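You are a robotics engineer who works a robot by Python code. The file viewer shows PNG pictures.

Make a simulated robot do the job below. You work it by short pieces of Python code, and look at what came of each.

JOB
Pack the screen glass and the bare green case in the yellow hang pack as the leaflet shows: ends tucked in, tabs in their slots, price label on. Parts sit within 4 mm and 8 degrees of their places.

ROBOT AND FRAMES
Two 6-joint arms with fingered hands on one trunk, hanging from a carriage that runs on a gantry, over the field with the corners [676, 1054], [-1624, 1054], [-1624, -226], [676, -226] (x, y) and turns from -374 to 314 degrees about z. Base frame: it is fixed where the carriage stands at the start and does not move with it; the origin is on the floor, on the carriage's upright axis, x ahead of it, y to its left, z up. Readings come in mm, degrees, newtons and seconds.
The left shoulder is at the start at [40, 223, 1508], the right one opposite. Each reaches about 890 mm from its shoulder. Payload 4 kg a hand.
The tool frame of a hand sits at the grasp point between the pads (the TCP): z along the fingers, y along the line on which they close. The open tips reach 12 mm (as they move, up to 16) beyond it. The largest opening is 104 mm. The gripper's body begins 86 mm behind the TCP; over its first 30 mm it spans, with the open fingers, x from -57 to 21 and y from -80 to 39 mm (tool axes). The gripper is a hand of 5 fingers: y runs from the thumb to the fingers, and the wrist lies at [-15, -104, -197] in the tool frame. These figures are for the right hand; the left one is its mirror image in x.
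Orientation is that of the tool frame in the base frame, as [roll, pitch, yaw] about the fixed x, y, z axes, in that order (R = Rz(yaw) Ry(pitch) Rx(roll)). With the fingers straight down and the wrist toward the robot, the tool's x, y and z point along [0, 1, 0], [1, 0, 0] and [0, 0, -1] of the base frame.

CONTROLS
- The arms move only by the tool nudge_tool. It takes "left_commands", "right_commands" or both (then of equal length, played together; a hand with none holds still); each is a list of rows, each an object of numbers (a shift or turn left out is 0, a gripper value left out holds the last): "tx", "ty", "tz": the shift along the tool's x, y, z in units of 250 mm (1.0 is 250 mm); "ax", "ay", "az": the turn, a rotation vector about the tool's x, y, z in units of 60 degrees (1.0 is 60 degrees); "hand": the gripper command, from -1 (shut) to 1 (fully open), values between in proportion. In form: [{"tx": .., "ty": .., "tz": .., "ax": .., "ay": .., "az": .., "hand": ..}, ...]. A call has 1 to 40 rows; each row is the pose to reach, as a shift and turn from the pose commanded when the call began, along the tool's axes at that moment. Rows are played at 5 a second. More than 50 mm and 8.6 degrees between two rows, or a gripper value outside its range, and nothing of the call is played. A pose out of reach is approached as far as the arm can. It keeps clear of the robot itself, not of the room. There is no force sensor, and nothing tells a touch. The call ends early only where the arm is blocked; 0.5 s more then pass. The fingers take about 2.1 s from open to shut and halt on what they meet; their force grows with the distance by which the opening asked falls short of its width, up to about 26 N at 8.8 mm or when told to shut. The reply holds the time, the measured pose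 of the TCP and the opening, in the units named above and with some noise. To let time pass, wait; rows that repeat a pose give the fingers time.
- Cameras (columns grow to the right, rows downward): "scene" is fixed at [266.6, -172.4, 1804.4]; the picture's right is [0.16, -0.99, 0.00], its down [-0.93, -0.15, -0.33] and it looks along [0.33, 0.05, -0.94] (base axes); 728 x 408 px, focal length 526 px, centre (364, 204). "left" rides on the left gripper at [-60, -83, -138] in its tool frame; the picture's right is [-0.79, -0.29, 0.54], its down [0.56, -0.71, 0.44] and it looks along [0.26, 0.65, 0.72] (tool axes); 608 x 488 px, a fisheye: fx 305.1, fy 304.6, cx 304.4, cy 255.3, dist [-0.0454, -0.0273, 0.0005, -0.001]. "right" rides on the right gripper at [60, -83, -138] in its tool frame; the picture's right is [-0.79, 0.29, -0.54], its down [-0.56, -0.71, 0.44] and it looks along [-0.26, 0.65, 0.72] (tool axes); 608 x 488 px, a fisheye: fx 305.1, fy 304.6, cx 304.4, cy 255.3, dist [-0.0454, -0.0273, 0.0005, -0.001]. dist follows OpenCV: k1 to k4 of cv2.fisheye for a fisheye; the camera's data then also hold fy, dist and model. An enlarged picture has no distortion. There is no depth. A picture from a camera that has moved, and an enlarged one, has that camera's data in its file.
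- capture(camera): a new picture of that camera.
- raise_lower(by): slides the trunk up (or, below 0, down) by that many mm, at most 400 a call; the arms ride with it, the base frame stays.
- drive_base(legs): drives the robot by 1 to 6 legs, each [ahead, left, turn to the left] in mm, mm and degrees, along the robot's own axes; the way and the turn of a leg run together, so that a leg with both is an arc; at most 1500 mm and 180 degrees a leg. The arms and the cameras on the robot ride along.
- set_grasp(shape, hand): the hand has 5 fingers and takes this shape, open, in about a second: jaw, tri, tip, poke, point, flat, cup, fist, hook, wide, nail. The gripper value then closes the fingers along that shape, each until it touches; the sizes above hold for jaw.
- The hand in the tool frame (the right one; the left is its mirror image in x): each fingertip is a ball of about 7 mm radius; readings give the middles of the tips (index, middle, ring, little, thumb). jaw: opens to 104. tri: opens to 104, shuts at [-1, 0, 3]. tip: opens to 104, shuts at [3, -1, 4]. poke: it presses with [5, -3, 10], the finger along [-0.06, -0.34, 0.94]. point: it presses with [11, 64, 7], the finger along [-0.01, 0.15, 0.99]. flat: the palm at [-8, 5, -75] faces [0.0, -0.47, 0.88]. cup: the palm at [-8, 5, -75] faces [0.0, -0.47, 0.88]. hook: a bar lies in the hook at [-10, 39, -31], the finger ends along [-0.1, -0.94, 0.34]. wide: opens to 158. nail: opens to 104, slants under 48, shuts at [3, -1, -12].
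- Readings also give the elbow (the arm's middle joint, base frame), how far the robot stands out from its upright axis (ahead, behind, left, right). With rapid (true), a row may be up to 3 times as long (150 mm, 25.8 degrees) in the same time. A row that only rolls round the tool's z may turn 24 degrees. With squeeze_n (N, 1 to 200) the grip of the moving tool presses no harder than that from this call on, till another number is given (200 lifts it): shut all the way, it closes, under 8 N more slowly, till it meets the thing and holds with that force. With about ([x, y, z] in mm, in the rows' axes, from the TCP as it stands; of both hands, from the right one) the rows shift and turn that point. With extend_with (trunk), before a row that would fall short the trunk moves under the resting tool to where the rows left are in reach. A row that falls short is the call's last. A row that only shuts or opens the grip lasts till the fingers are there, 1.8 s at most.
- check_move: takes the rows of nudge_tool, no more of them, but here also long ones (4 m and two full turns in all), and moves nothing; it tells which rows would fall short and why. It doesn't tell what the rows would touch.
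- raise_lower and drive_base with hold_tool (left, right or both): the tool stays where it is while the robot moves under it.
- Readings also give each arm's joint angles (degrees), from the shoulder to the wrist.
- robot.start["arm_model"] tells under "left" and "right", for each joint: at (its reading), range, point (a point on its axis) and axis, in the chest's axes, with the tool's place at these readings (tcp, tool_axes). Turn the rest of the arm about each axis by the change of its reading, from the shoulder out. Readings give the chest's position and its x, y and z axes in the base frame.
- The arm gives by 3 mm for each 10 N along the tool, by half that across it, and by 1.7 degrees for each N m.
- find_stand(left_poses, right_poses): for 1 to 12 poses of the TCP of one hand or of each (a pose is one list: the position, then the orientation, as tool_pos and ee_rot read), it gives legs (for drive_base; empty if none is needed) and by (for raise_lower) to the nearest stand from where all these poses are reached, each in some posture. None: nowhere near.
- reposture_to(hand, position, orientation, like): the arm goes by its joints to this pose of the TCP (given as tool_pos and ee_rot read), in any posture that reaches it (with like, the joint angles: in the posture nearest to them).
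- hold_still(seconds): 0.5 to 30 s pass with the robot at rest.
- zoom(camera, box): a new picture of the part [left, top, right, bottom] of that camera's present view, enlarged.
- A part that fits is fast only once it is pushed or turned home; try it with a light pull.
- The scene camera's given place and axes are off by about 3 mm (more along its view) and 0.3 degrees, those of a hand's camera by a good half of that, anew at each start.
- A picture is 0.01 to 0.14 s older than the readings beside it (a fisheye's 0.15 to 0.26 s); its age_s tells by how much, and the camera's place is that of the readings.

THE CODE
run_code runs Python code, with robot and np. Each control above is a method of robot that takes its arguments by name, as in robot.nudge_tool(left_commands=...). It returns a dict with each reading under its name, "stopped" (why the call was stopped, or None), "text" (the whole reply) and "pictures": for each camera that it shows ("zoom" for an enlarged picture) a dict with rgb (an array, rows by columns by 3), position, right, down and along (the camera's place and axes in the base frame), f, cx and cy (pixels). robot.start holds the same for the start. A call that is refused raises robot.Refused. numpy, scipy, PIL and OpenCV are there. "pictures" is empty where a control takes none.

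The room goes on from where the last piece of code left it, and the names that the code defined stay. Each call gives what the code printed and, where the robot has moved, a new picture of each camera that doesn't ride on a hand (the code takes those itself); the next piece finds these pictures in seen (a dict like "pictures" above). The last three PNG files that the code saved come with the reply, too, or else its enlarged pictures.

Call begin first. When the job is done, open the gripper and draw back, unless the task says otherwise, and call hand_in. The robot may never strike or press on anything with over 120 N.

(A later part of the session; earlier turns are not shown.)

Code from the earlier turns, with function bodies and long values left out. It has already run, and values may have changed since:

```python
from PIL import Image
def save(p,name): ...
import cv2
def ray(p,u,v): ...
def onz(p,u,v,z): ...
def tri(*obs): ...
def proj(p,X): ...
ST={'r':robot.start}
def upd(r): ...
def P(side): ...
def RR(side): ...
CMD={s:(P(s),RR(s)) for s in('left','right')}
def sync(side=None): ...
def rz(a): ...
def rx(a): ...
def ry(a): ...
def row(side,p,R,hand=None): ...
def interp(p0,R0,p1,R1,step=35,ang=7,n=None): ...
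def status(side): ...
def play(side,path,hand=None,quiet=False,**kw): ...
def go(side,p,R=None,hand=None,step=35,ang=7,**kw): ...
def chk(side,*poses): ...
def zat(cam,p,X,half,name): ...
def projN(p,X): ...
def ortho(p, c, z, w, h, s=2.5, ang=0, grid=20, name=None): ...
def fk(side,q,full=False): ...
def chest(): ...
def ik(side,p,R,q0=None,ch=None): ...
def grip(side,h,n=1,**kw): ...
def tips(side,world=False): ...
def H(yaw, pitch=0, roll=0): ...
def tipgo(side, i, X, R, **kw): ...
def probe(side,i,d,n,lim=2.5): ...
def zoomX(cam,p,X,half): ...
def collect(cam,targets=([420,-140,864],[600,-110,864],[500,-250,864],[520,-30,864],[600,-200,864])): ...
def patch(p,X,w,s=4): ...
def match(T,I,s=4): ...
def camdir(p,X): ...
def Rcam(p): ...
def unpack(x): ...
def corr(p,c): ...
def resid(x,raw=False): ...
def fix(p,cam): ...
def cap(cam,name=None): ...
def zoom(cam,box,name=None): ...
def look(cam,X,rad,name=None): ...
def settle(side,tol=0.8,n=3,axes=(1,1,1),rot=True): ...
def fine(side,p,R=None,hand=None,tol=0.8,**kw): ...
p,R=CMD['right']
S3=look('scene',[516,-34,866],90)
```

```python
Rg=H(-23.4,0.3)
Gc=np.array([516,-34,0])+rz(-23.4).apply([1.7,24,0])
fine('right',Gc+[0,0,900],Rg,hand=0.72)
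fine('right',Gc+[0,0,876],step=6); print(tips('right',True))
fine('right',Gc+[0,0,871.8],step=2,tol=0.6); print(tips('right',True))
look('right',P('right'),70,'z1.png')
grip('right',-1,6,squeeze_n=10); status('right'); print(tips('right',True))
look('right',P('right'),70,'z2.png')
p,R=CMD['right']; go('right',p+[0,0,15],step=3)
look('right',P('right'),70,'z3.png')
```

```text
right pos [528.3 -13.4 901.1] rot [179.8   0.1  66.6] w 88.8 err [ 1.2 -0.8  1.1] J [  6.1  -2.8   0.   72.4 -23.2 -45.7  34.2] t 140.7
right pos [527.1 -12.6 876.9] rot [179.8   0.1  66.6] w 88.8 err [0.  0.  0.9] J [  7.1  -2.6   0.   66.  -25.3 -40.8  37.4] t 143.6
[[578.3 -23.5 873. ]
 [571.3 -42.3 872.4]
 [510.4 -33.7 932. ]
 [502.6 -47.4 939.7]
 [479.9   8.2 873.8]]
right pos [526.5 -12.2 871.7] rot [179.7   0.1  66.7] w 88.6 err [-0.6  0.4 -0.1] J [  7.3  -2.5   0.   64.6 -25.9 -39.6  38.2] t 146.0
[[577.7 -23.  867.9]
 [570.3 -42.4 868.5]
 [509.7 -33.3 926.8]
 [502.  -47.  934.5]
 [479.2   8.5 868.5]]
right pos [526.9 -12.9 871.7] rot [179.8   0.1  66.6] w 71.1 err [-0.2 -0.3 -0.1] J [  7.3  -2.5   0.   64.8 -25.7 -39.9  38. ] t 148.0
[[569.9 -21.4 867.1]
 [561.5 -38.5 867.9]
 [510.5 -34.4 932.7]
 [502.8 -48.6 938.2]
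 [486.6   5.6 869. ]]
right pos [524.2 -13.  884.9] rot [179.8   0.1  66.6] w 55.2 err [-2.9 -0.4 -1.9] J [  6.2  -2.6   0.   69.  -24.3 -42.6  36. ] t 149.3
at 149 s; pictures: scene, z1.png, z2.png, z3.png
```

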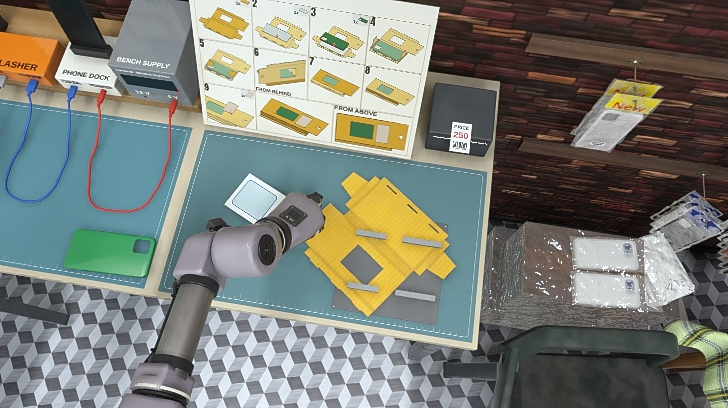

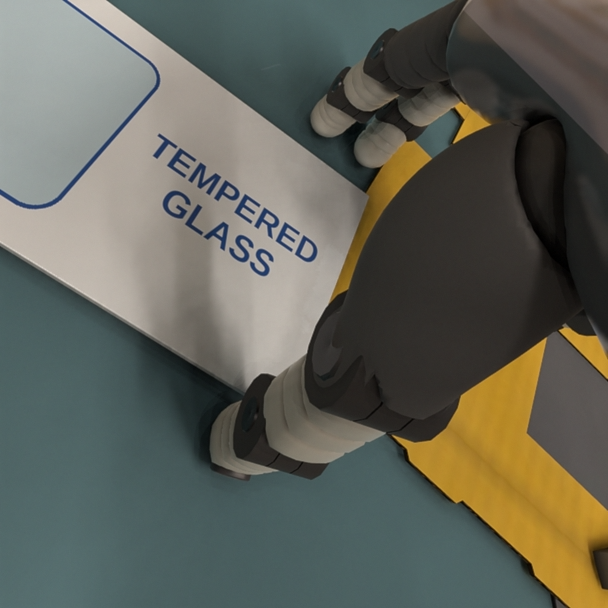

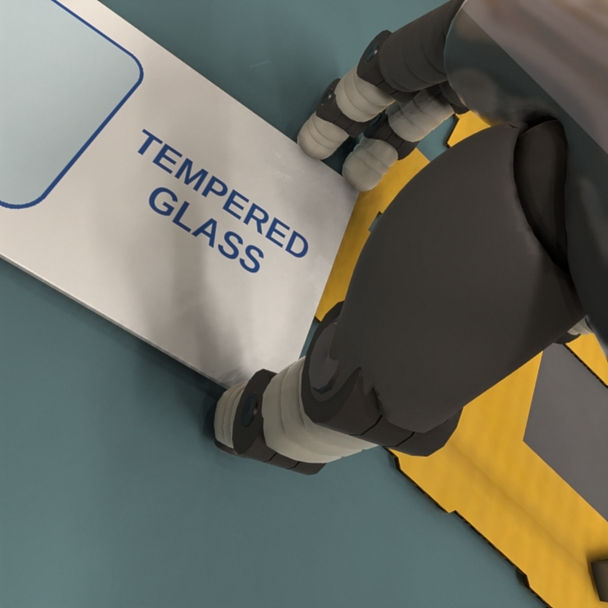

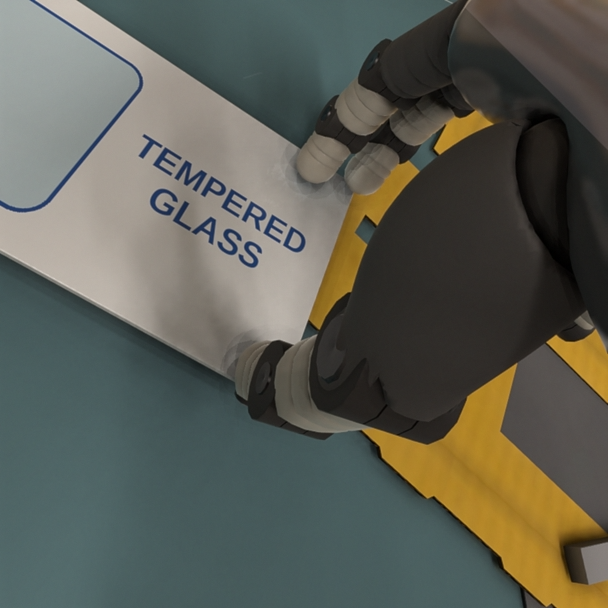

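```python
p,R=CMD['right']; go('right',p+[0,0,40],hand=0.75,step=10)
go('right',[480,-120,960],H(-20))
upd(robot.hold_still(seconds=1))
S3=look('scene',[540,30,864],130)
_=ortho(S3,[540,30],863,260,200,3.5,ang=-24,grid=10,name='z1.png')
look('right',[540,30,864],110,'z2.png')
```

```text
right pos [524.6 -13.6 924.8] rot [179.8   0.1  66.6] w 92.8 err [-2.5 -1.  -2. ] J [  4.8  -3.1   0.   78.7 -21.8 -50.3  31.6] t 150.5
right pos [ 477.8 -120.4  960.7] rot [-180.     0.1   69.9] w 92.8 err [-2.2 -0.4  0.7] J [ -3.8  14.4   0.   93.5  -0.8 -55.4  25.8] t 151.7
at 153 s; pictures: scene, z1.png, z2.png
```

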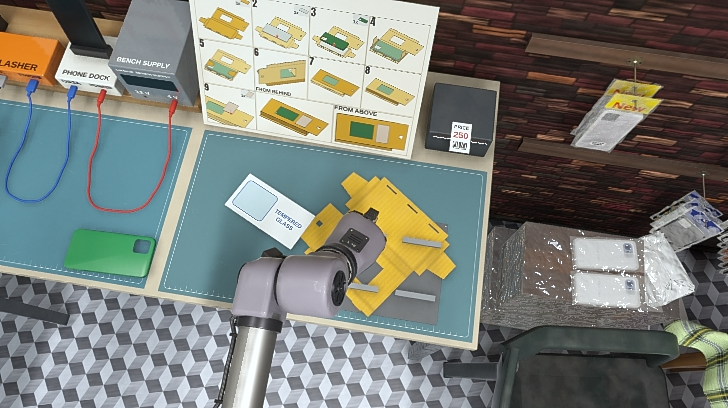

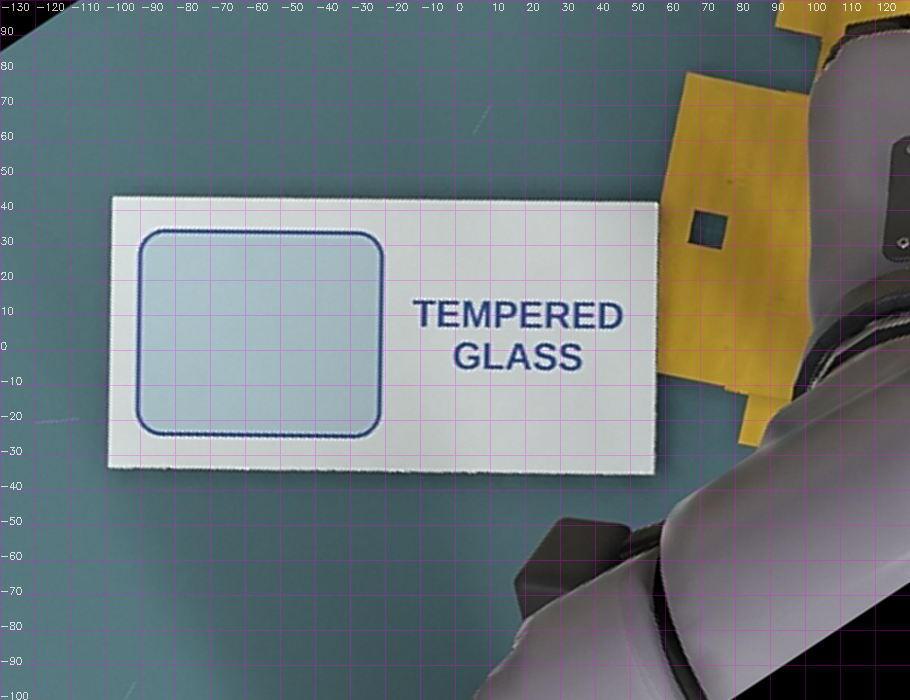

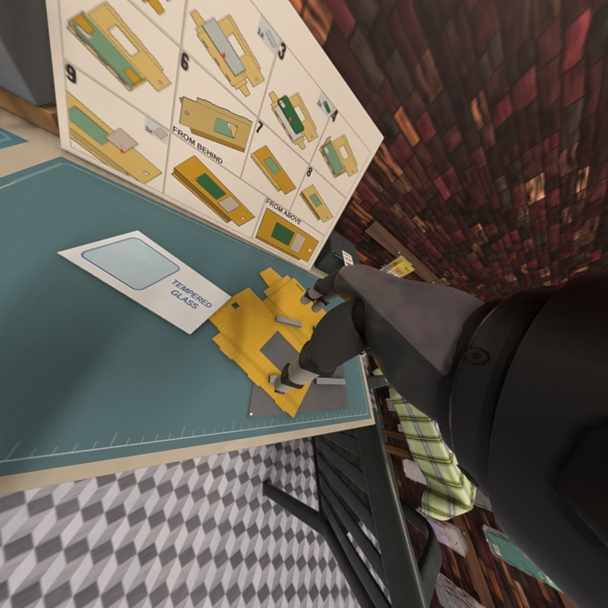

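```python
go('right',[520,-20,940],H(10,15)); upd(robot.hold_still(seconds=0.6))
Gz=[zoomX('right',cap('right'),X,42) for X in ([490,-10,864],[555,115,864])]
Gz=[fix(z,'right') for z in Gz]
Image.fromarray(np.hstack([z['rgb'] for z in Gz])).save('z1.png')
cap('right','z2.png')
```

```text
right pos [518.9 -20.4 939.1] rot [164.8   0.3  99.7] w 92.8 err [-1.1 -0.4 -0.9] J [ -4.1   7.9   0.   90.8  20.8 -35.6 -16.7] t 154.1
at 155 s; pictures: scene, z1.png, z2.png
```

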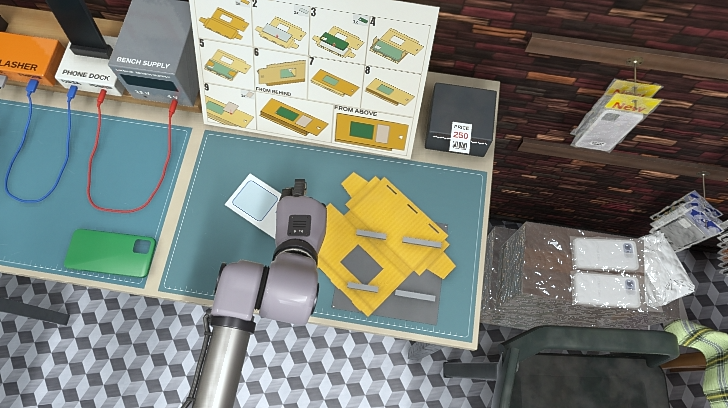

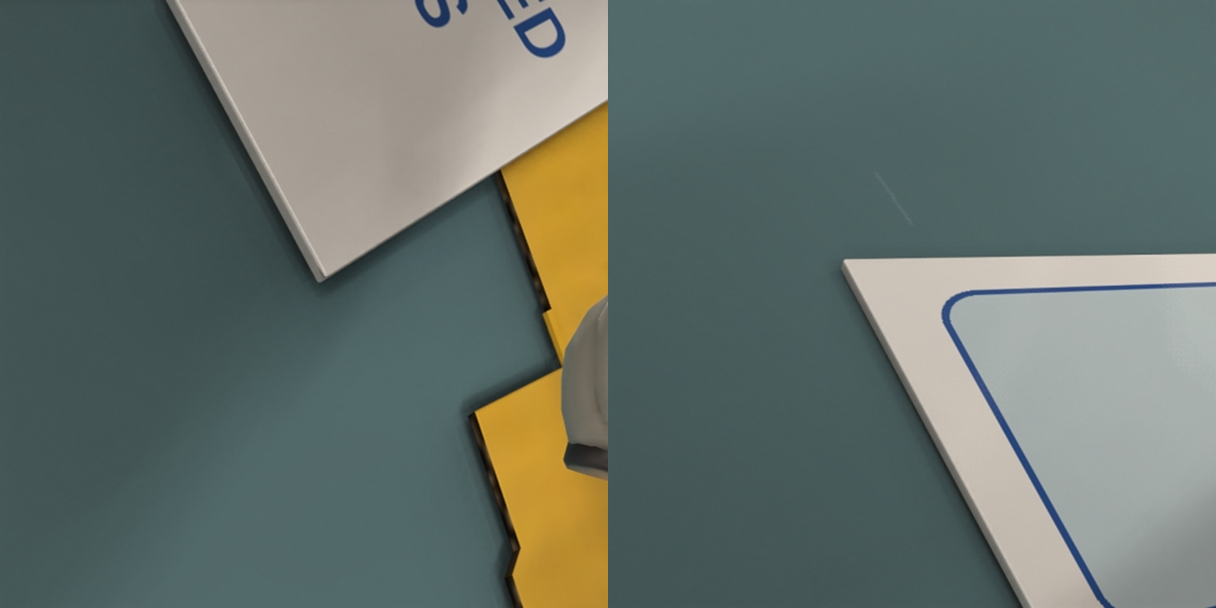

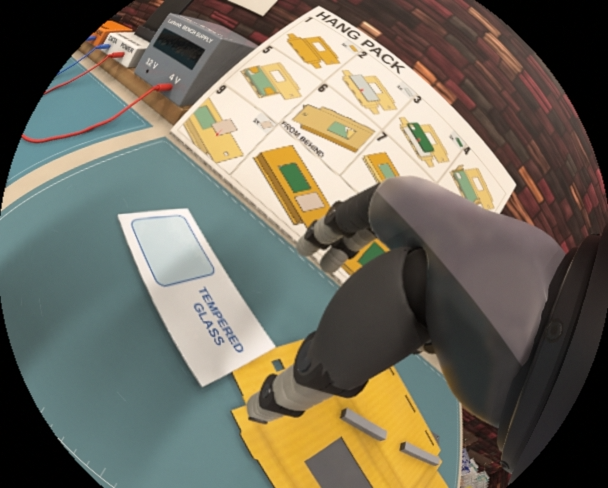

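```python
def opx(c,z,w,h,s,ang,x,y):
    U=rz(ang).apply([0,-1,0]);V=rz(ang).apply([1,0,0]); return np.array([c[0],c[1],z])+(x-w*s/2)/s*U+(h*s/2-y)/s*V
for (x,y),(z,u,v) in (((654,473),(Gz[0],324,277)),((108.5,467),(Gz[1],237,260)),((739,443),(Gz[0],475,413))):
    X=opx([540,30],863,260,200,3.5,-24,x,y); print(X,tri((S3,*proj(S3,X)),(z,u,v)))
```

```text
[484.8  -7.6 863. ] (array([484. ,  -8.2, 868.3]), [0.6, 0.6])
[549.7 134.  863. ] (array([549.1, 132.7, 865.9]), [0.5, 0.5])
[482.7 -33.3 863. ] (array([482.6, -33.5, 866.3]), [0.7, 0.7])
at 155 s; pictures: none, as the robot has not moved
```

```python
Gc=opx([540,30],0,260,200,3.5,-24,383.5,335); print(Gc)
Rg=H(-24.6,0.3)
print(ik('right',Gc+[0,0,872],Rg))
fine('right',Gc+[0,0,900],Rg,hand=0.72)
fine('right',Gc+[0,0,877],step=6); print(tips('right',True))
upd(robot.hold_still(seconds=0.5))
a=cap('right','z1.png')
_=ortho(a,Gc,865,200,140,4,ang=-24.6,grid=10,name='z2.png')
```

```text
[552.2  46.9   0. ]
(array([ 12.1,  -8.6,   0. ,  56.3, -37.7, -38.8,  47.4]), 4.102441463042654e-12)
right pos [553.   46.5 899.6] rot [179.8  -0.2  65.6] w 89.3 err [ 0.8 -0.4 -0.4] J [ 10.5  -9.3   0.   64.7 -33.7 -44.5  41.4] t 156.8
right pos [551.7  46.6 877.7] rot [179.8  -0.2  65.6] w 89.3 err [-0.5 -0.3  0.7] J [ 11.7  -8.6   0.   58.1 -36.2 -39.9  45.7] t 159.0
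[[601.8  34.1 873.6]
 [594.3  15.9 874.1]
 [534.5  24.8 933.3]
 [524.1  11.7 940. ]
 [504.1  68.9 874.8]]
at 160 s; pictures: scene, z1.png, z2.png
```

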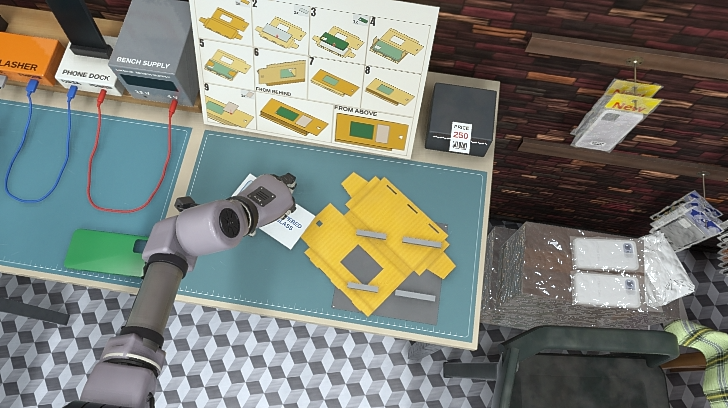

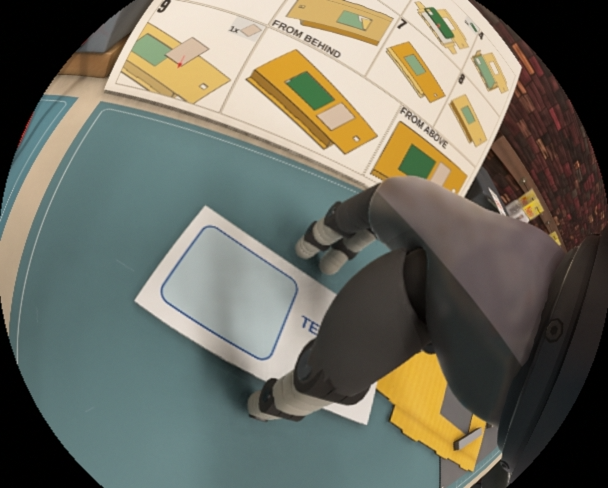

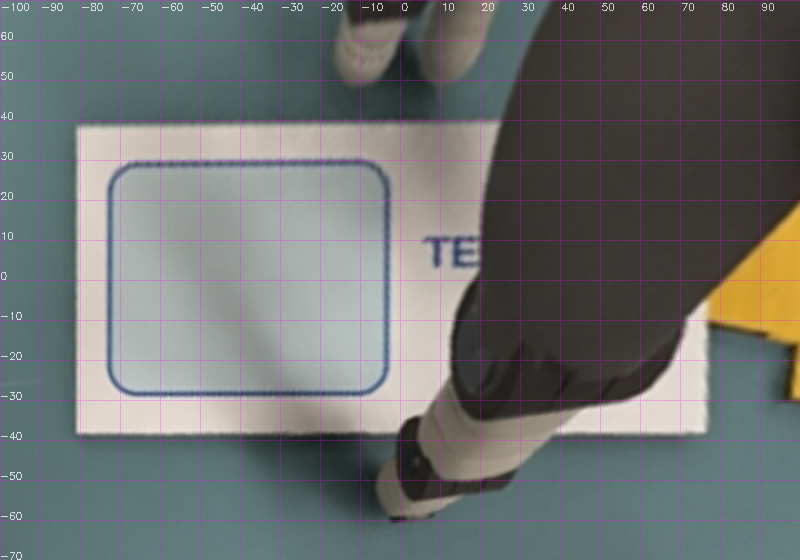

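```python
fine('right',Gc+[0,0,871.2],step=2,tol=0.6); print(tips('right',True))
grip('right',-1,6,squeeze_n=10); status('right'); print(tips('right',True))
look('right',P('right'),70,'z2.png')
p,R=CMD['right']; go('right',p+[0,0,15],step=3)
upd(robot.hold_still(seconds=0.8)); status('right')
look('right',P('right'),70,'z3.png')
```

```text
right pos [552.   46.7 871.4] rot [179.6  -0.2  65.5] w 89.0 err [-0.2 -0.2  0.2] J [ 12.2  -8.4   0.   56.2 -37.3 -38.6  47.3] t 160.4
[[602.1  34.1 867.5]
 [594.7  16.3 868.1]
 [534.5  25.  927. ]
 [524.1  11.9 933.7]
 [504.4  69.1 868.3]]
right pos [552.1  46.6 871.8] rot [179.7  -0.2  65.6] w 69.1 err [-0.1 -0.3  0.6] J [ 12.1  -8.4   0.   56.4 -37.  -38.8  47. ] t 162.2
[[596.   37.6 868.1]
 [586.7  19.5 868.1]
 [535.6  25.4 931.5]
 [526.2  11.6 938.3]
 [514.3  64.  869. ]]
right pos [552.7  46.3 885.1] rot [179.8  -0.2  65.6] w 55.7 err [ 0.5 -0.6 -1.1] J [ 11.1  -8.8   0.   60.8 -35.1 -41.6  44. ] t 163.5
right pos [552.7  46.4 885. ] rot [179.8  -0.2  65.6] w 55.2 err [ 0.5 -0.5 -1.2] J [ 11.2  -8.8   0.   60.7 -35.1 -41.6  44. ] t 164.3
at 164 s; pictures: scene, z2.png, z3.png
```

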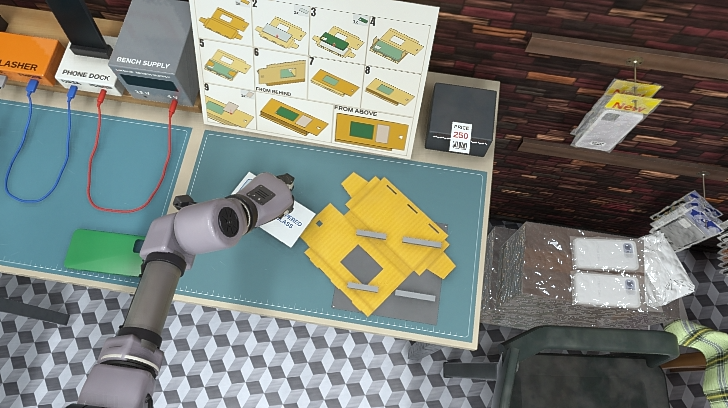

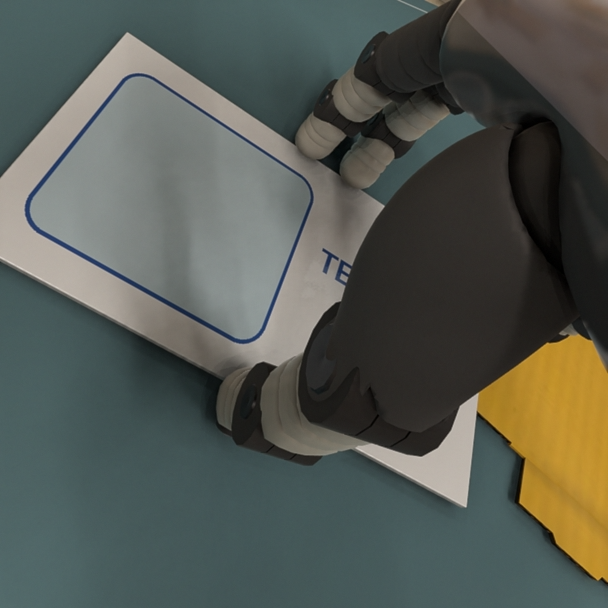

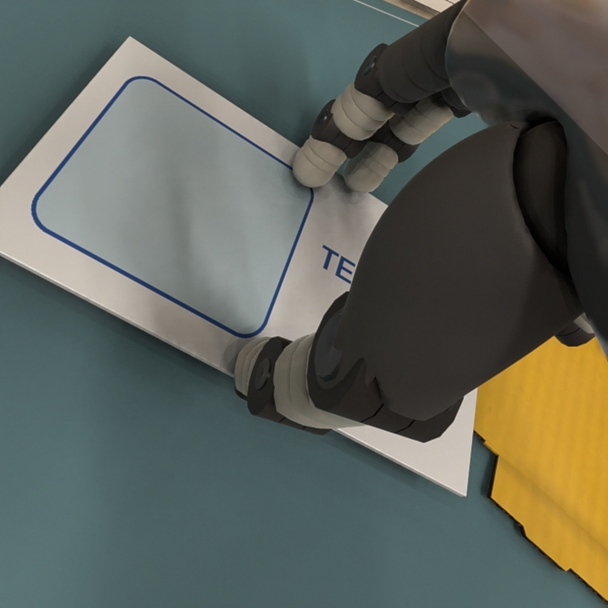

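```python
p,R=CMD['right']; go('right',p+[0,0,50],step=12,quiet=True)
upd(robot.set_grasp(shape='nail',hand='right'))
go('right',[480,80,990],H(20),hand=-0.3,squeeze_n=200)
print(ik('left',[560,330,970],H(-60,35)))
go('left',[480,480,1000],H(-40,20),hand=-1,quiet=True)
go('left',[560,330,970],H(-60,35))
upd(robot.hold_still(seconds=0.6))
cap('left','z1.png')
look('left',P('right')+[0,0,15],45,'z2.png'); print(tips('right'),ST['r']['right_grip_width'])
```

```text
right pos [480.1  79.7 990.7] rot [179.8  -0.1 110.1] w 37.9 err [ 0.1 -0.3  0.7] J [ -1.8  -7.6   0.  104.3   6.5 -67.9 -23.2] t 168.5
(array([ 14. ,  -0.8,   0. ,  72.4,  70.5, -60.2, -83.6]), 4.051769918026276e-13)
left pos [562.8 327.6 969. ] rot [144.8   0.   30. ] w 0.1 err [ 2.8 -2.4 -1. ] J [ 14.6  -1.2   0.   71.5  70.4 -60.  -84. ] t 172.3
[[  7.6  24.2 -11.6]
 [ -9.9  -4.6 -46.9]
 [-25.8  -6.9 -55.7]
 [-42.2 -10.2 -62. ]
 [  0.  -25.9 -12.1]] 35.8
at 173 s; pictures: scene, z1.png, z2.png
```

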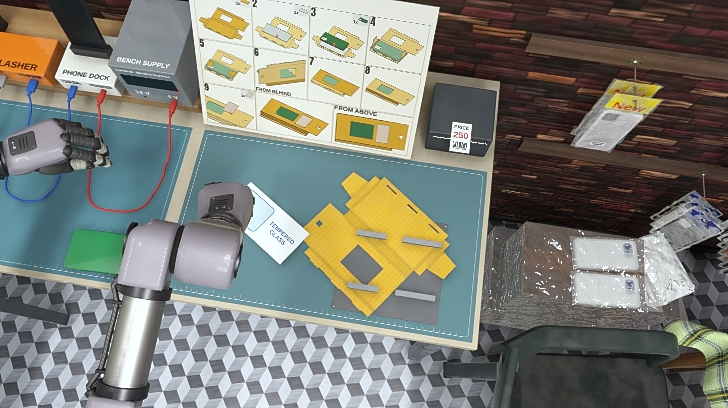

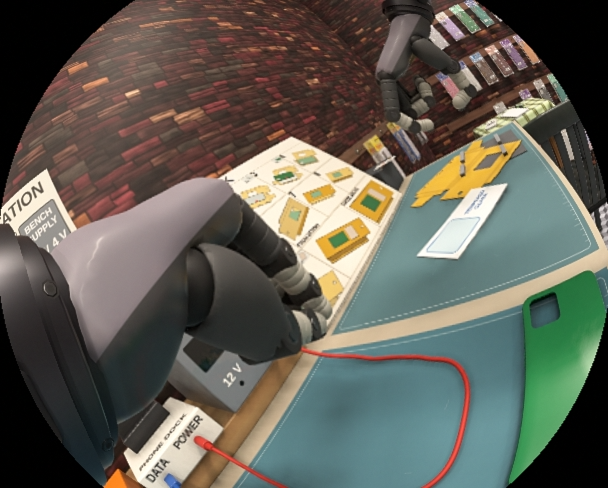

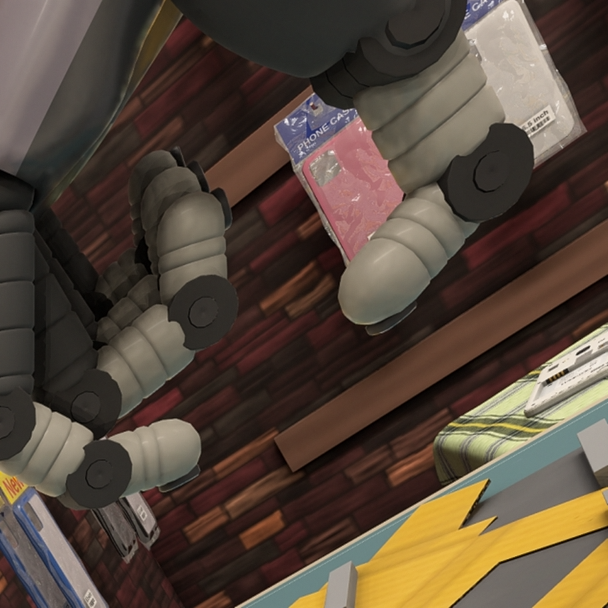

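```python
def plane(p,O,U,V,w,h,s=6,grid=10,name=None,marks=()):
    O=np.array(O,float);U=np.array(U,float);V=np.array(V,float);W,Hh=int(w*s),int(h*s)
    uu,vv=np.meshgrid((np.arange(W)-W/2)/s,(Hh/2-np.arange(Hh))/s)
    m=projN(p,O+uu[...,None]*U+vv[...,None]*V).astype(np.float32)
    im=cv2.remap(p['rgb'],m[...,0],m[...,1],cv2.INTER_CUBIC);ov=im.copy()
    if grid:
        for g in range(-int(w/2//grid)*grid,int(w/2)+1,grid):
            x=int(round(W/2+g*s));cv2.line(ov,(x,0),(x,Hh),(255,0,255),1);cv2.putText(im,str(g),(x+1,10),0,0.33,(255,255,255),1)
        for g in range(-int(h/2//grid)*grid,int(h/2)+1,grid):
            y=int(round(Hh/2-g*s));cv2.line(ov,(0,y),(W,y),(255,0,255),1);cv2.putText(im,str(g),(0,y-1),0,0.33,(255,255,255),1)
    im=cv2.addWeighted(im,0.75,ov,0.25,0)
    for X in marks:
        d=np.array(X)-O; cv2.circle(im,(int(W/2+d@U*s),int(Hh/2-d@V*s)),int(7*s),(0,255,0),1)
    if name: Image.fromarray(im).save(name)
    return im
ims=[]
for h in (-0.3,0.1,0.6):
    grip('right',h,3); upd(robot.hold_still(seconds=0.6))
    z=look('left',P('right')+[0,0,10],65); Rt=RR('right')
    ims.append(plane(z,P('right')+Rt.apply([4,0,-10]),-Rt.apply([0,1,0]),-Rt.apply([0,0,1]),130,60,7,marks=tips('right',True)[[0,4]])); print(ST['r']['right_grip_width'],tips('right')[[0,4]])
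Image.fromarray(np.vstack(ims)).save('z1.png')
```

```text
35.8 [[  7.6  24.2 -11.6]
 [  0.  -25.9 -12.1]]
56.6 [[  9.2  34.4  -6.3]
 [  0.1 -35.5  -6.8]]
83.1 [[ 10.4  46.8   6.4]
 [  0.1 -48.6   2.3]]
at 178 s; pictures: scene, z1.png
```

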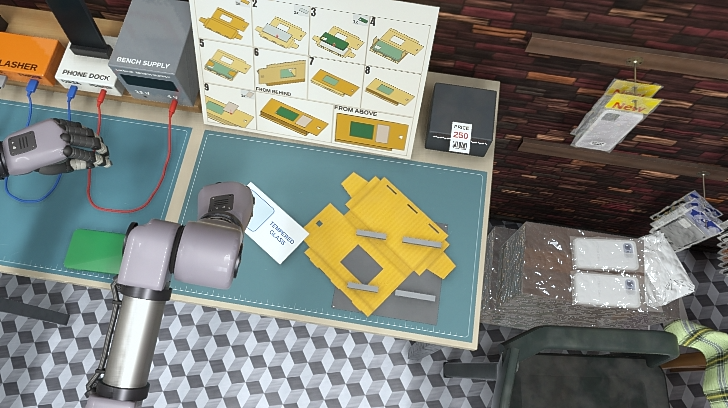

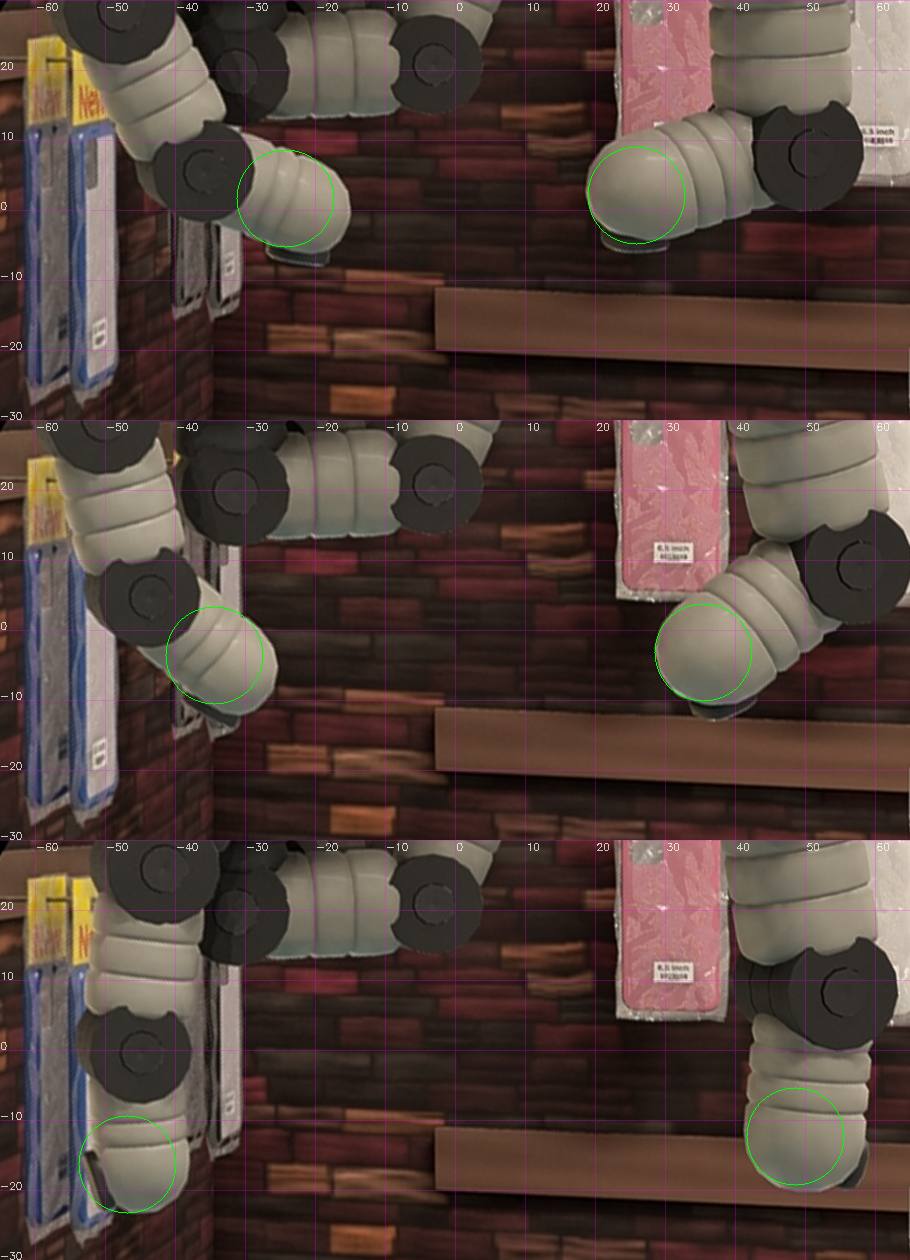

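```python
go('left',[480,560,1030],H(-30,10),quiet=True)
upd(robot.set_grasp(shape='poke',hand='right'))
go('right',[480,-60,990],H(20),quiet=True)
S3=look('scene',[540,-47,864],60)
HH=opx([540,30],864,260,200,3.5,-24,708,230); print(HH)
Rk=H(-90+180,0)
Rk=H(60,0)
def tipfine(side,i,X,R=None,**kw):
    if R is None: R=CMD[side][1]
    return fine(side,np.array(X,float)-R.apply(tips(side)[i]),R,**kw)
print(ik('right',HH+[0,0,10],Rk))
tipfine('right',0,HH+[0,0,30],Rk)
tipfine('right',0,HH+[0,0,11],Rk,step=5)
z=look('right',HH,40,'z1.png')
_=ortho(z,HH,864,60,60,8,ang=-35.5,grid=10,name='z2.png'); print(tips('right',True)[0])
```

```text
[541.9 -50.  864. ]
(array([ 29.2,  14.9,   0. ,  41.7,  52.7, -64.9, -86.5]), 8.152450372351806e-13)
right pos [546.2 -52.4 897. ] rot [-179.9    0.   150. ] w 0.3 err [-0.4  0.1  0.2] J [ 26.9  15.7   0.   49.7  51.8 -68.7 -81.5] t 186.2
right pos [547.4 -52.2 878.8] rot [-179.9    0.   150. ] w 0.3 err [0.8 0.3 1. ] J [ 30.8  15.1   0.   39.6  52.8 -65.  -87.1] t 188.8
[542.7 -49.7 876. ]
at 189 s; pictures: scene, z1.png, z2.png
```

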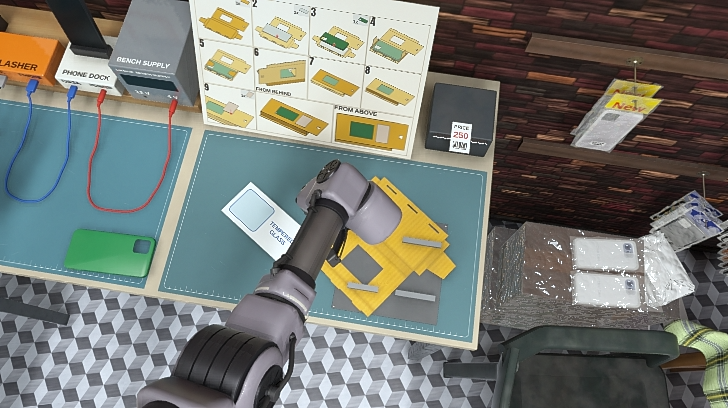

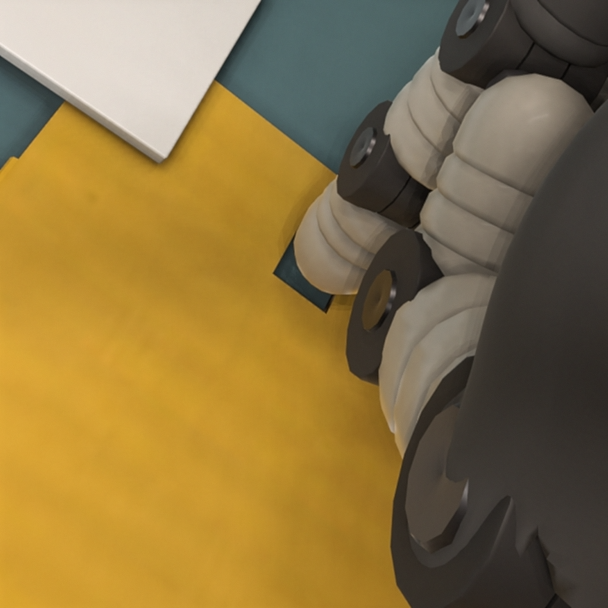

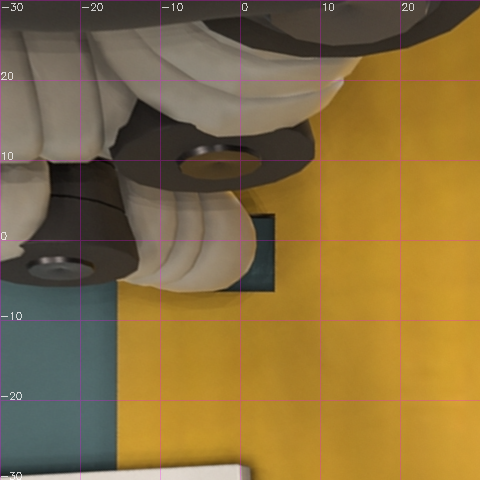

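```python
HH=np.array([541,-48.6,864])
tipfine('right',0,HH+[0,0,9],Rk,step=5,tol=0.7)
probe('right',0,[0,0,-1.2],10,lim=2.5)
z0=look('right',HH,60,'z1.png')
def cardpix(name=None):
    return zoom('scene',[335,165,475,255],name)
c0=cardpix()
for k in range(5):
    p,R=CMD['right']; go('right',p+[0,2,0],quiet=True)
    print(k,tips('right',True)[0],tips('right')[0],P('right')-CMD['right'][0])
z1=look('right',HH,60,'z2.png')
c1=cardpix()
Image.fromarray(np.vstack([c0['rgb'],c1['rgb']])).save('z3.png')
```

```text
right pos [545.7 -50.6 875.6] rot [180.   0. 150.] w 0.3 err [ 0.   0.5 -0.2] J [ 30.8  15.    0.   39.3  52.9 -64.7 -87.4] t 189.2
start [540.9 -48.3 872.8] e0 0.2
0 tip [541.  -48.5 871.2] lag 0.4 finger [0. 0. 0.]
1 tip [540.9 -49.1 871.3] lag -0.8 finger [-0.2 -0.8  0.1]
2 tip [542.6 -49.8 870.9] lag -1.6 finger [-0.2 -0.8  0.1]
3 tip [542.3 -50.9 870.4] lag -2.7 finger [-0.5 -1.8 -0.3]
4 tip [541.9 -50.4 871.3] lag -3.7 finger [-0.7 -1.7  0.8]
0 [541.5 -51.8 870.6] [ 4.8 -3.6  1.9] [ 1.8 -2.   2.7]
1 [541.8 -51.3 870.6] [ 4.8 -3.6  1.9] [ 2.1 -3.5  2.7]
2 [542.8 -47.  871.2] [ 4.9 -0.6  2.6] [ 1.7 -3.8  4. ]
3 [542.4 -46.3 871.4] [ 4.4 -2.4  1.9] [ 1.7 -3.3  3.5]
4 [544.  -43.8 870.3] [ 4.5 -0.7  3. ] [ 2.6 -4.3  3.5]
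at 195 s; pictures: scene, z1.png, z2.png, z3.png
```

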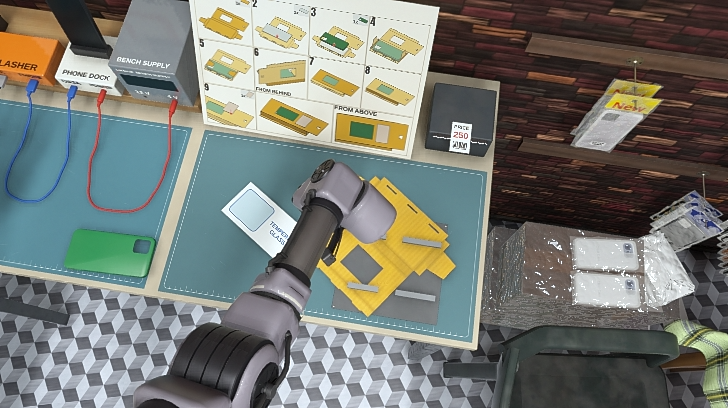

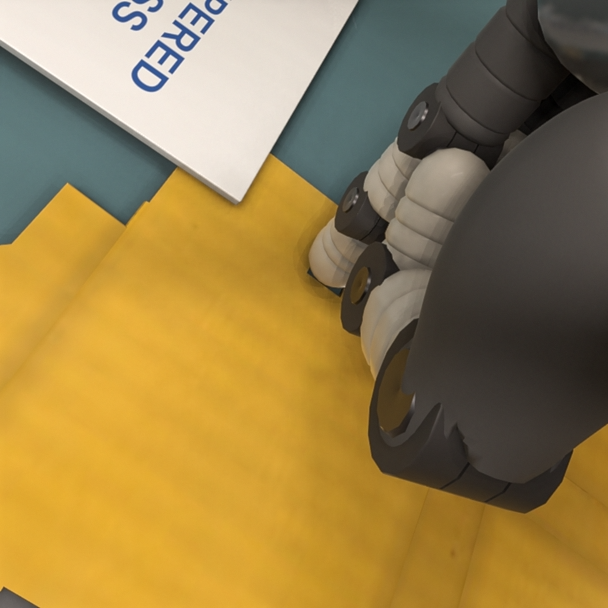

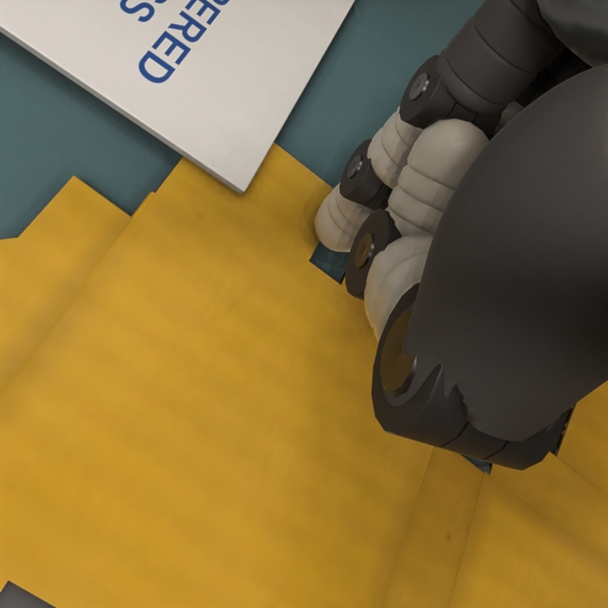

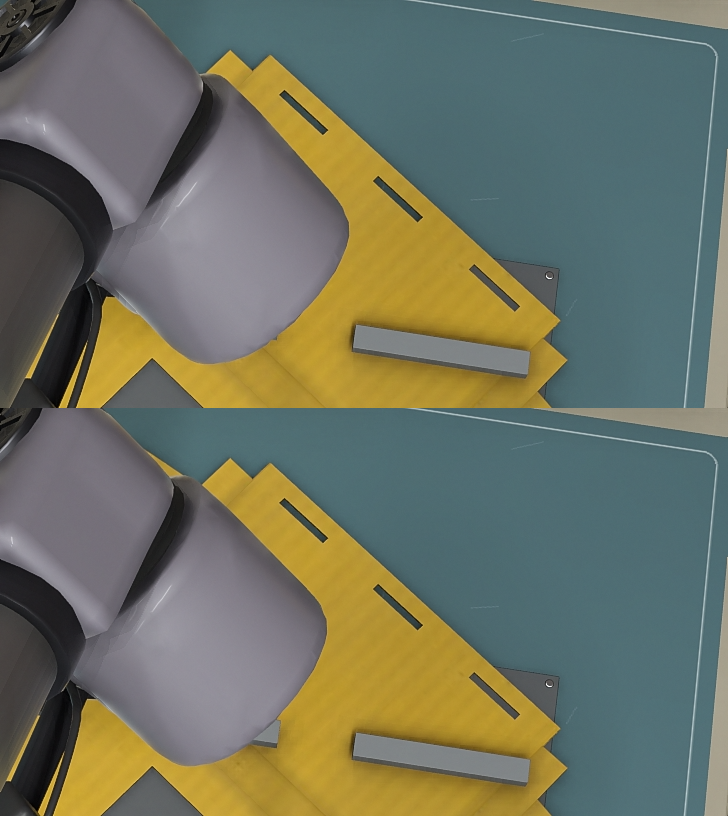

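```python
p,R=CMD['right']; go('right',p+[0,0,50],step=12,quiet=True)
go('right',[470,-130,990],H(20),quiet=True)
upd(robot.set_grasp(shape='tri',hand='right'))
def glass_pose(p,guess,z=863.5,dbg=None):
    s=3;w=260
    im=ortho(p,guess,z,w,w,s,grid=0).astype(int)
    m=((im.min(2)>135)&(im[...,2]>im[...,0]-45)&(im[...,2]>120)).astype(np.uint8)
    m=cv2.morphologyEx(m,cv2.MORPH_OPEN,np.ones((7,7),np.uint8)); m=cv2.morphologyEx(m,cv2.MORPH_CLOSE,np.ones((13,13),np.uint8))
    cs,_=cv2.findContours(m,cv2.RETR_EXTERNAL,cv2.CHAIN_APPROX_NONE); c=max(cs,key=cv2.contourArea)
    rect=cv2.minAreaRect(c); bx=cv2.boxPoints(rect)
    W=np.array([opx(guess,z,w,w,s,0,*b) for b in bx]); e=[W[1]-W[0],W[2]-W[1]]; e.sort(key=np.linalg.norm)
    ang=(np.degrees(np.arctan2(e[1][1],e[1][0])))%180-90   # heading of the short axis
    if dbg:
        im=np.ascontiguousarray(im.astype(np.uint8)); cv2.polylines(im,[bx.astype(np.int32)],True,(255,0,0),1); Image.fromarray(im).save(dbg)
    return W.mean(0),ang,[round(float(np.linalg.norm(x)),1) for x in e]
S3=look('scene',[540,40,864],110)
print(glass_pose(S3,[540,40],dbg='z1.png'))
```

```text
(array([528.5,  51.1, 863.5]), np.float64(-32.50107730088712), [77.8, 156.0])
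at 200 s; pictures: scene, z1.png
```

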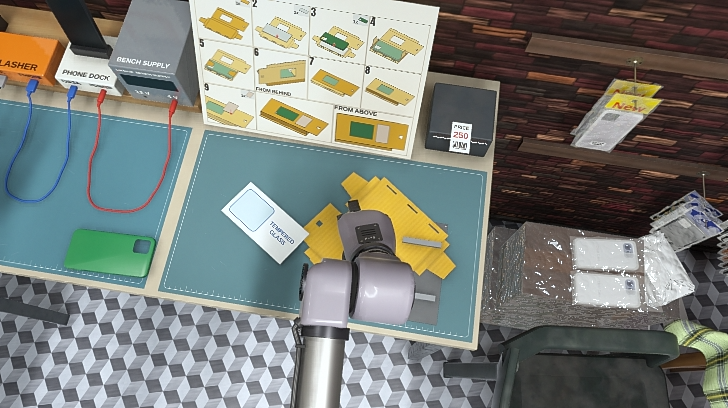

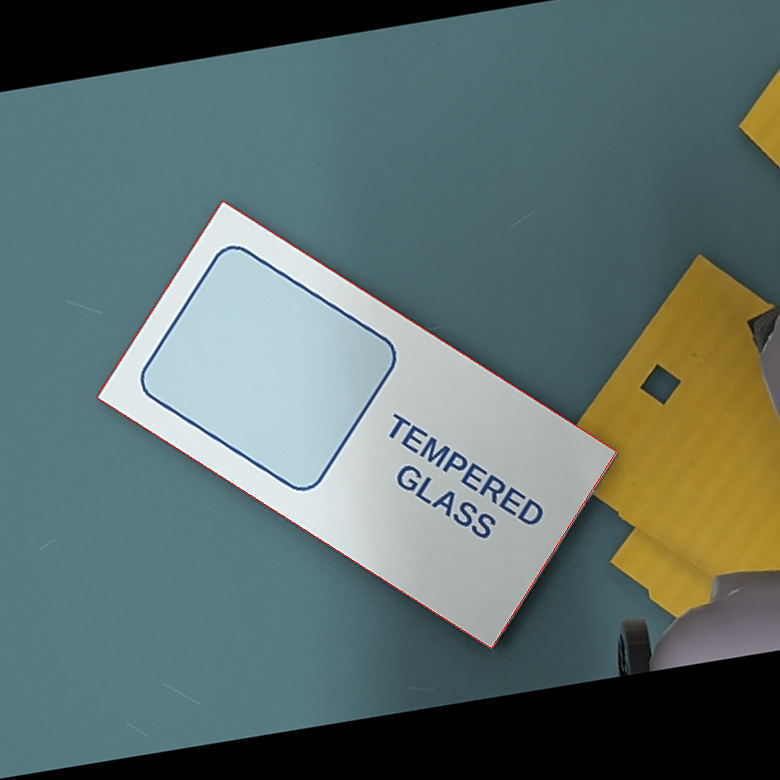

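```python
upd(robot.drive_base(legs=[[40,120,0]])); sync(); print(chest()[0])
Gc=np.array([528.5,51.1,0]); Rg=H(57.5,0)
print(ik('right',Gc+[0,0,875],Rg),ik('right',[450,160,875],H(0)))
fine('right',Gc+[0,0,900],Rg,hand=0.3); print(tips('right',True))
fine('right',Gc+[0,0,878],step=6); print(tips('right',True))
probe('right',4,[0,0,-1.2],10,lim=2.0); print(tips('right',True))
p,R=CMD['right']; go('right',p+rz(57.5).apply([25,0,-1.0]),step=4)
print(tips('right',True))
upd(robot.hold_still(seconds=0.5)); a=cap('right','z1.png')
```

```text
[  55.8  393.8 1507.2]
(array([ 14.9,  19.1,   0. ,  61.9,  55.8, -66.5, -78.1]), 1.5617684486686908e-12) (array([-12.8,  -5.6,   0. ,  90.7,  -5.6, -40.9,   0.1]), 4.98309317965001e-12)
right pos [527.1  51.5 900.4] rot [-179.9   -0.2  147.5] w 70.0 err [-1.4  0.4  0.4] J [ 12.3  20.4   0.   70.   55.3 -69.6 -72.7] t 204.9
[[540.9  89.6 896.9]
 [557.6  80.9 896.6]
 [545.2  30.7 955.3]
 [557.7  20.  961.9]
 [504.3  15.5 896.4]]
right pos [528.7  51.3 878.3] rot [-179.9   -0.3  147.5] w 70.0 err [0.2 0.2 0.3] J [ 14.7  19.2   0.   62.8  55.6 -67.1 -77.2] t 206.7
[[542.5  89.4 874.8]
 [559.2  80.7 874.5]
 [546.9  30.4 933.2]
 [559.4  19.8 939.7]
 [505.9  15.3 874.3]]
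start [505.6  15.2 874.2] e0 -0.2
0 tip [508.   17.7 873.5] lag -0.5 finger [0. 0. 0.]
1 tip [507.9  18.1 873.2] lag -0.3 finger [0.5 1.2 1.1]
2 tip [512.3  23.9 873.7] lag -1.7 finger [4.4 7.1 1.4]
[[542.8  90.1 872.8]
 [559.3  78.8 873.2]
 [549.2  33.2 938. ]
 [561.2  22.7 942.4]
 [512.3  23.9 873.7]]
right pos [544.4  70.8 875.2] rot [-179.4    0.   147.4] w 66.4 err [ 2.5 -1.4  1.8] J [ 17.   16.1   0.   60.4  51.9 -66.3 -76.6] t 211.1
[[557.  108.  871.2]
 [573.7  97.7 870.8]
 [562.2  51.3 933.2]
 [575.   40.7 940.6]
 [519.6  34.4 872.5]]
at 212 s; pictures: scene, z1.png
```

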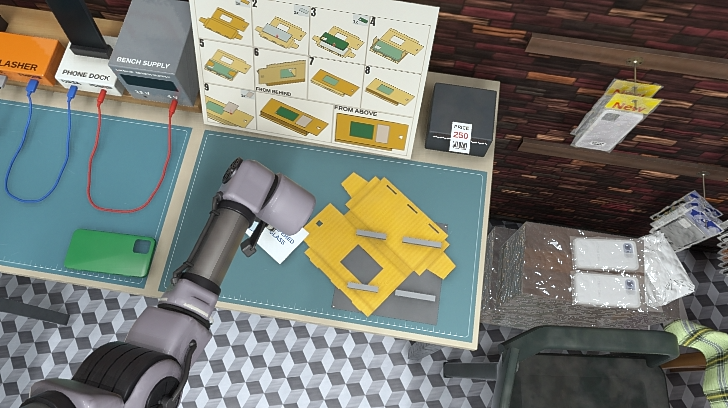

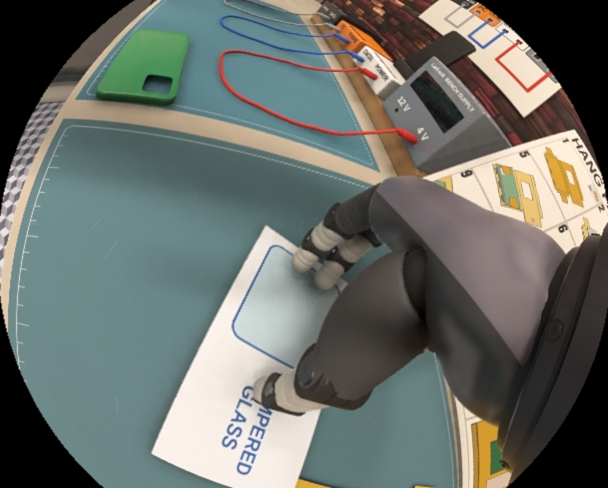

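```python
p,R=CMD['right']; go('right',p+[0,0,40],step=10,quiet=True)
upd(robot.set_grasp(shape='poke',hand='right'))
Rk=H(20)
tipfine('right',0,[470,130,890],Rk)
tipfine('right',0,[470,130,872],Rk,step=5)
probe('right',0,[0,0,-1.0],12,lim=3)
look('right',[470,130,861],30,'z1.png')
p,R=CMD['right']; go('right',p+[0,0,25],step=10,quiet=True)
X=np.array([528.5,51.1,0])+rz(57.5).apply([55,15,0])
tipfine('right',0,X+[0,0,890],Rk)
tipfine('right',0,X+[0,0,875],Rk,step=5)
probe('right',0,[0,0,-1.0],12,lim=2.5)
look('right',X+[0,0,863],40,'z2.png')
p,R=CMD['right']; go('right',p+[0,0,25],step=10,quiet=True)
```

```text
right pos [472.1 121.5 894. ] rot [-179.9    0.2  110.1] w 0.1 err [ 0.8 -2.  -0.5] J [ -8.6   6.1   0.   93.7  20.9 -50.8 -25.5] t 218.0
right pos [474.  127.2 875.5] rot [-179.9    0.2  110.1] w 0.1 err [0.8 1.5 0.1] J [ -7.7   5.1   0.   89.7  21.  -47.9 -27.1] t 220.7
start [470.6 131.6 872.2] e0 -0.2
0 tip [469.2 130.8 871.5] lag -0.3 finger [0. 0. 0.]
1 tip [469.3 130.9 871.6] lag -1.4 finger [0. 0. 0.]
2 tip [469.4 131.2 869.5] lag -0.3 finger [0. 0. 0.]
3 tip [469.6 131.2 869.7] lag -1.5 finger [0. 0. 0.]
4 tip [468.9 130.8 868.6] lag -1.4 finger [0. 0. 0.]
5 tip [469.1 131.1 866.8] lag -0.6 finger [0. 0. 0.]
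6 tip [469.  130.9 866.6] lag -1.4 finger [0. 0. 0.]
7 tip [469.2 130.6 867.8] lag -2.8 finger [ 0.2 -0.8  0.8]
right pos [547.1 101.8 894.1] rot [-179.9    0.   110. ] w 0.1 err [-0.2  0.5  0.7] J [  4.5   7.9   0.   79.8  24.3 -50.6 -28. ] t 227.2
right pos [547.6 101.3 878.3] rot [-179.9    0.1  110. ] w 0.1 err [ 0.3 -0.  -0.1] J [  5.6   7.7   0.   75.7  25.1 -47.8 -29.8] t 229.2
start [545.5 105.5 874.9] e0 0.1
0 tip [546.  104.8 874.1] lag -0.2 finger [0. 0. 0.]
1 tip [546.1 104.9 874.2] lag -1.3 finger [0. 0. 0.]
2 tip [544.5 103.5 871.8] lag 0.1 finger [0. 0. 0.]
3 tip [544.8 103.5 872. ] lag -1.1 finger [0. 0. 0.]
4 tip [545.7 105.2 871.9] lag -2.0 finger [0. 0. 0.]
5 tip [546.1 105.3 871.6] lag -2.7 finger [0. 0. 0.]
at 234 s; pictures: scene, z1.png, z2.png
```

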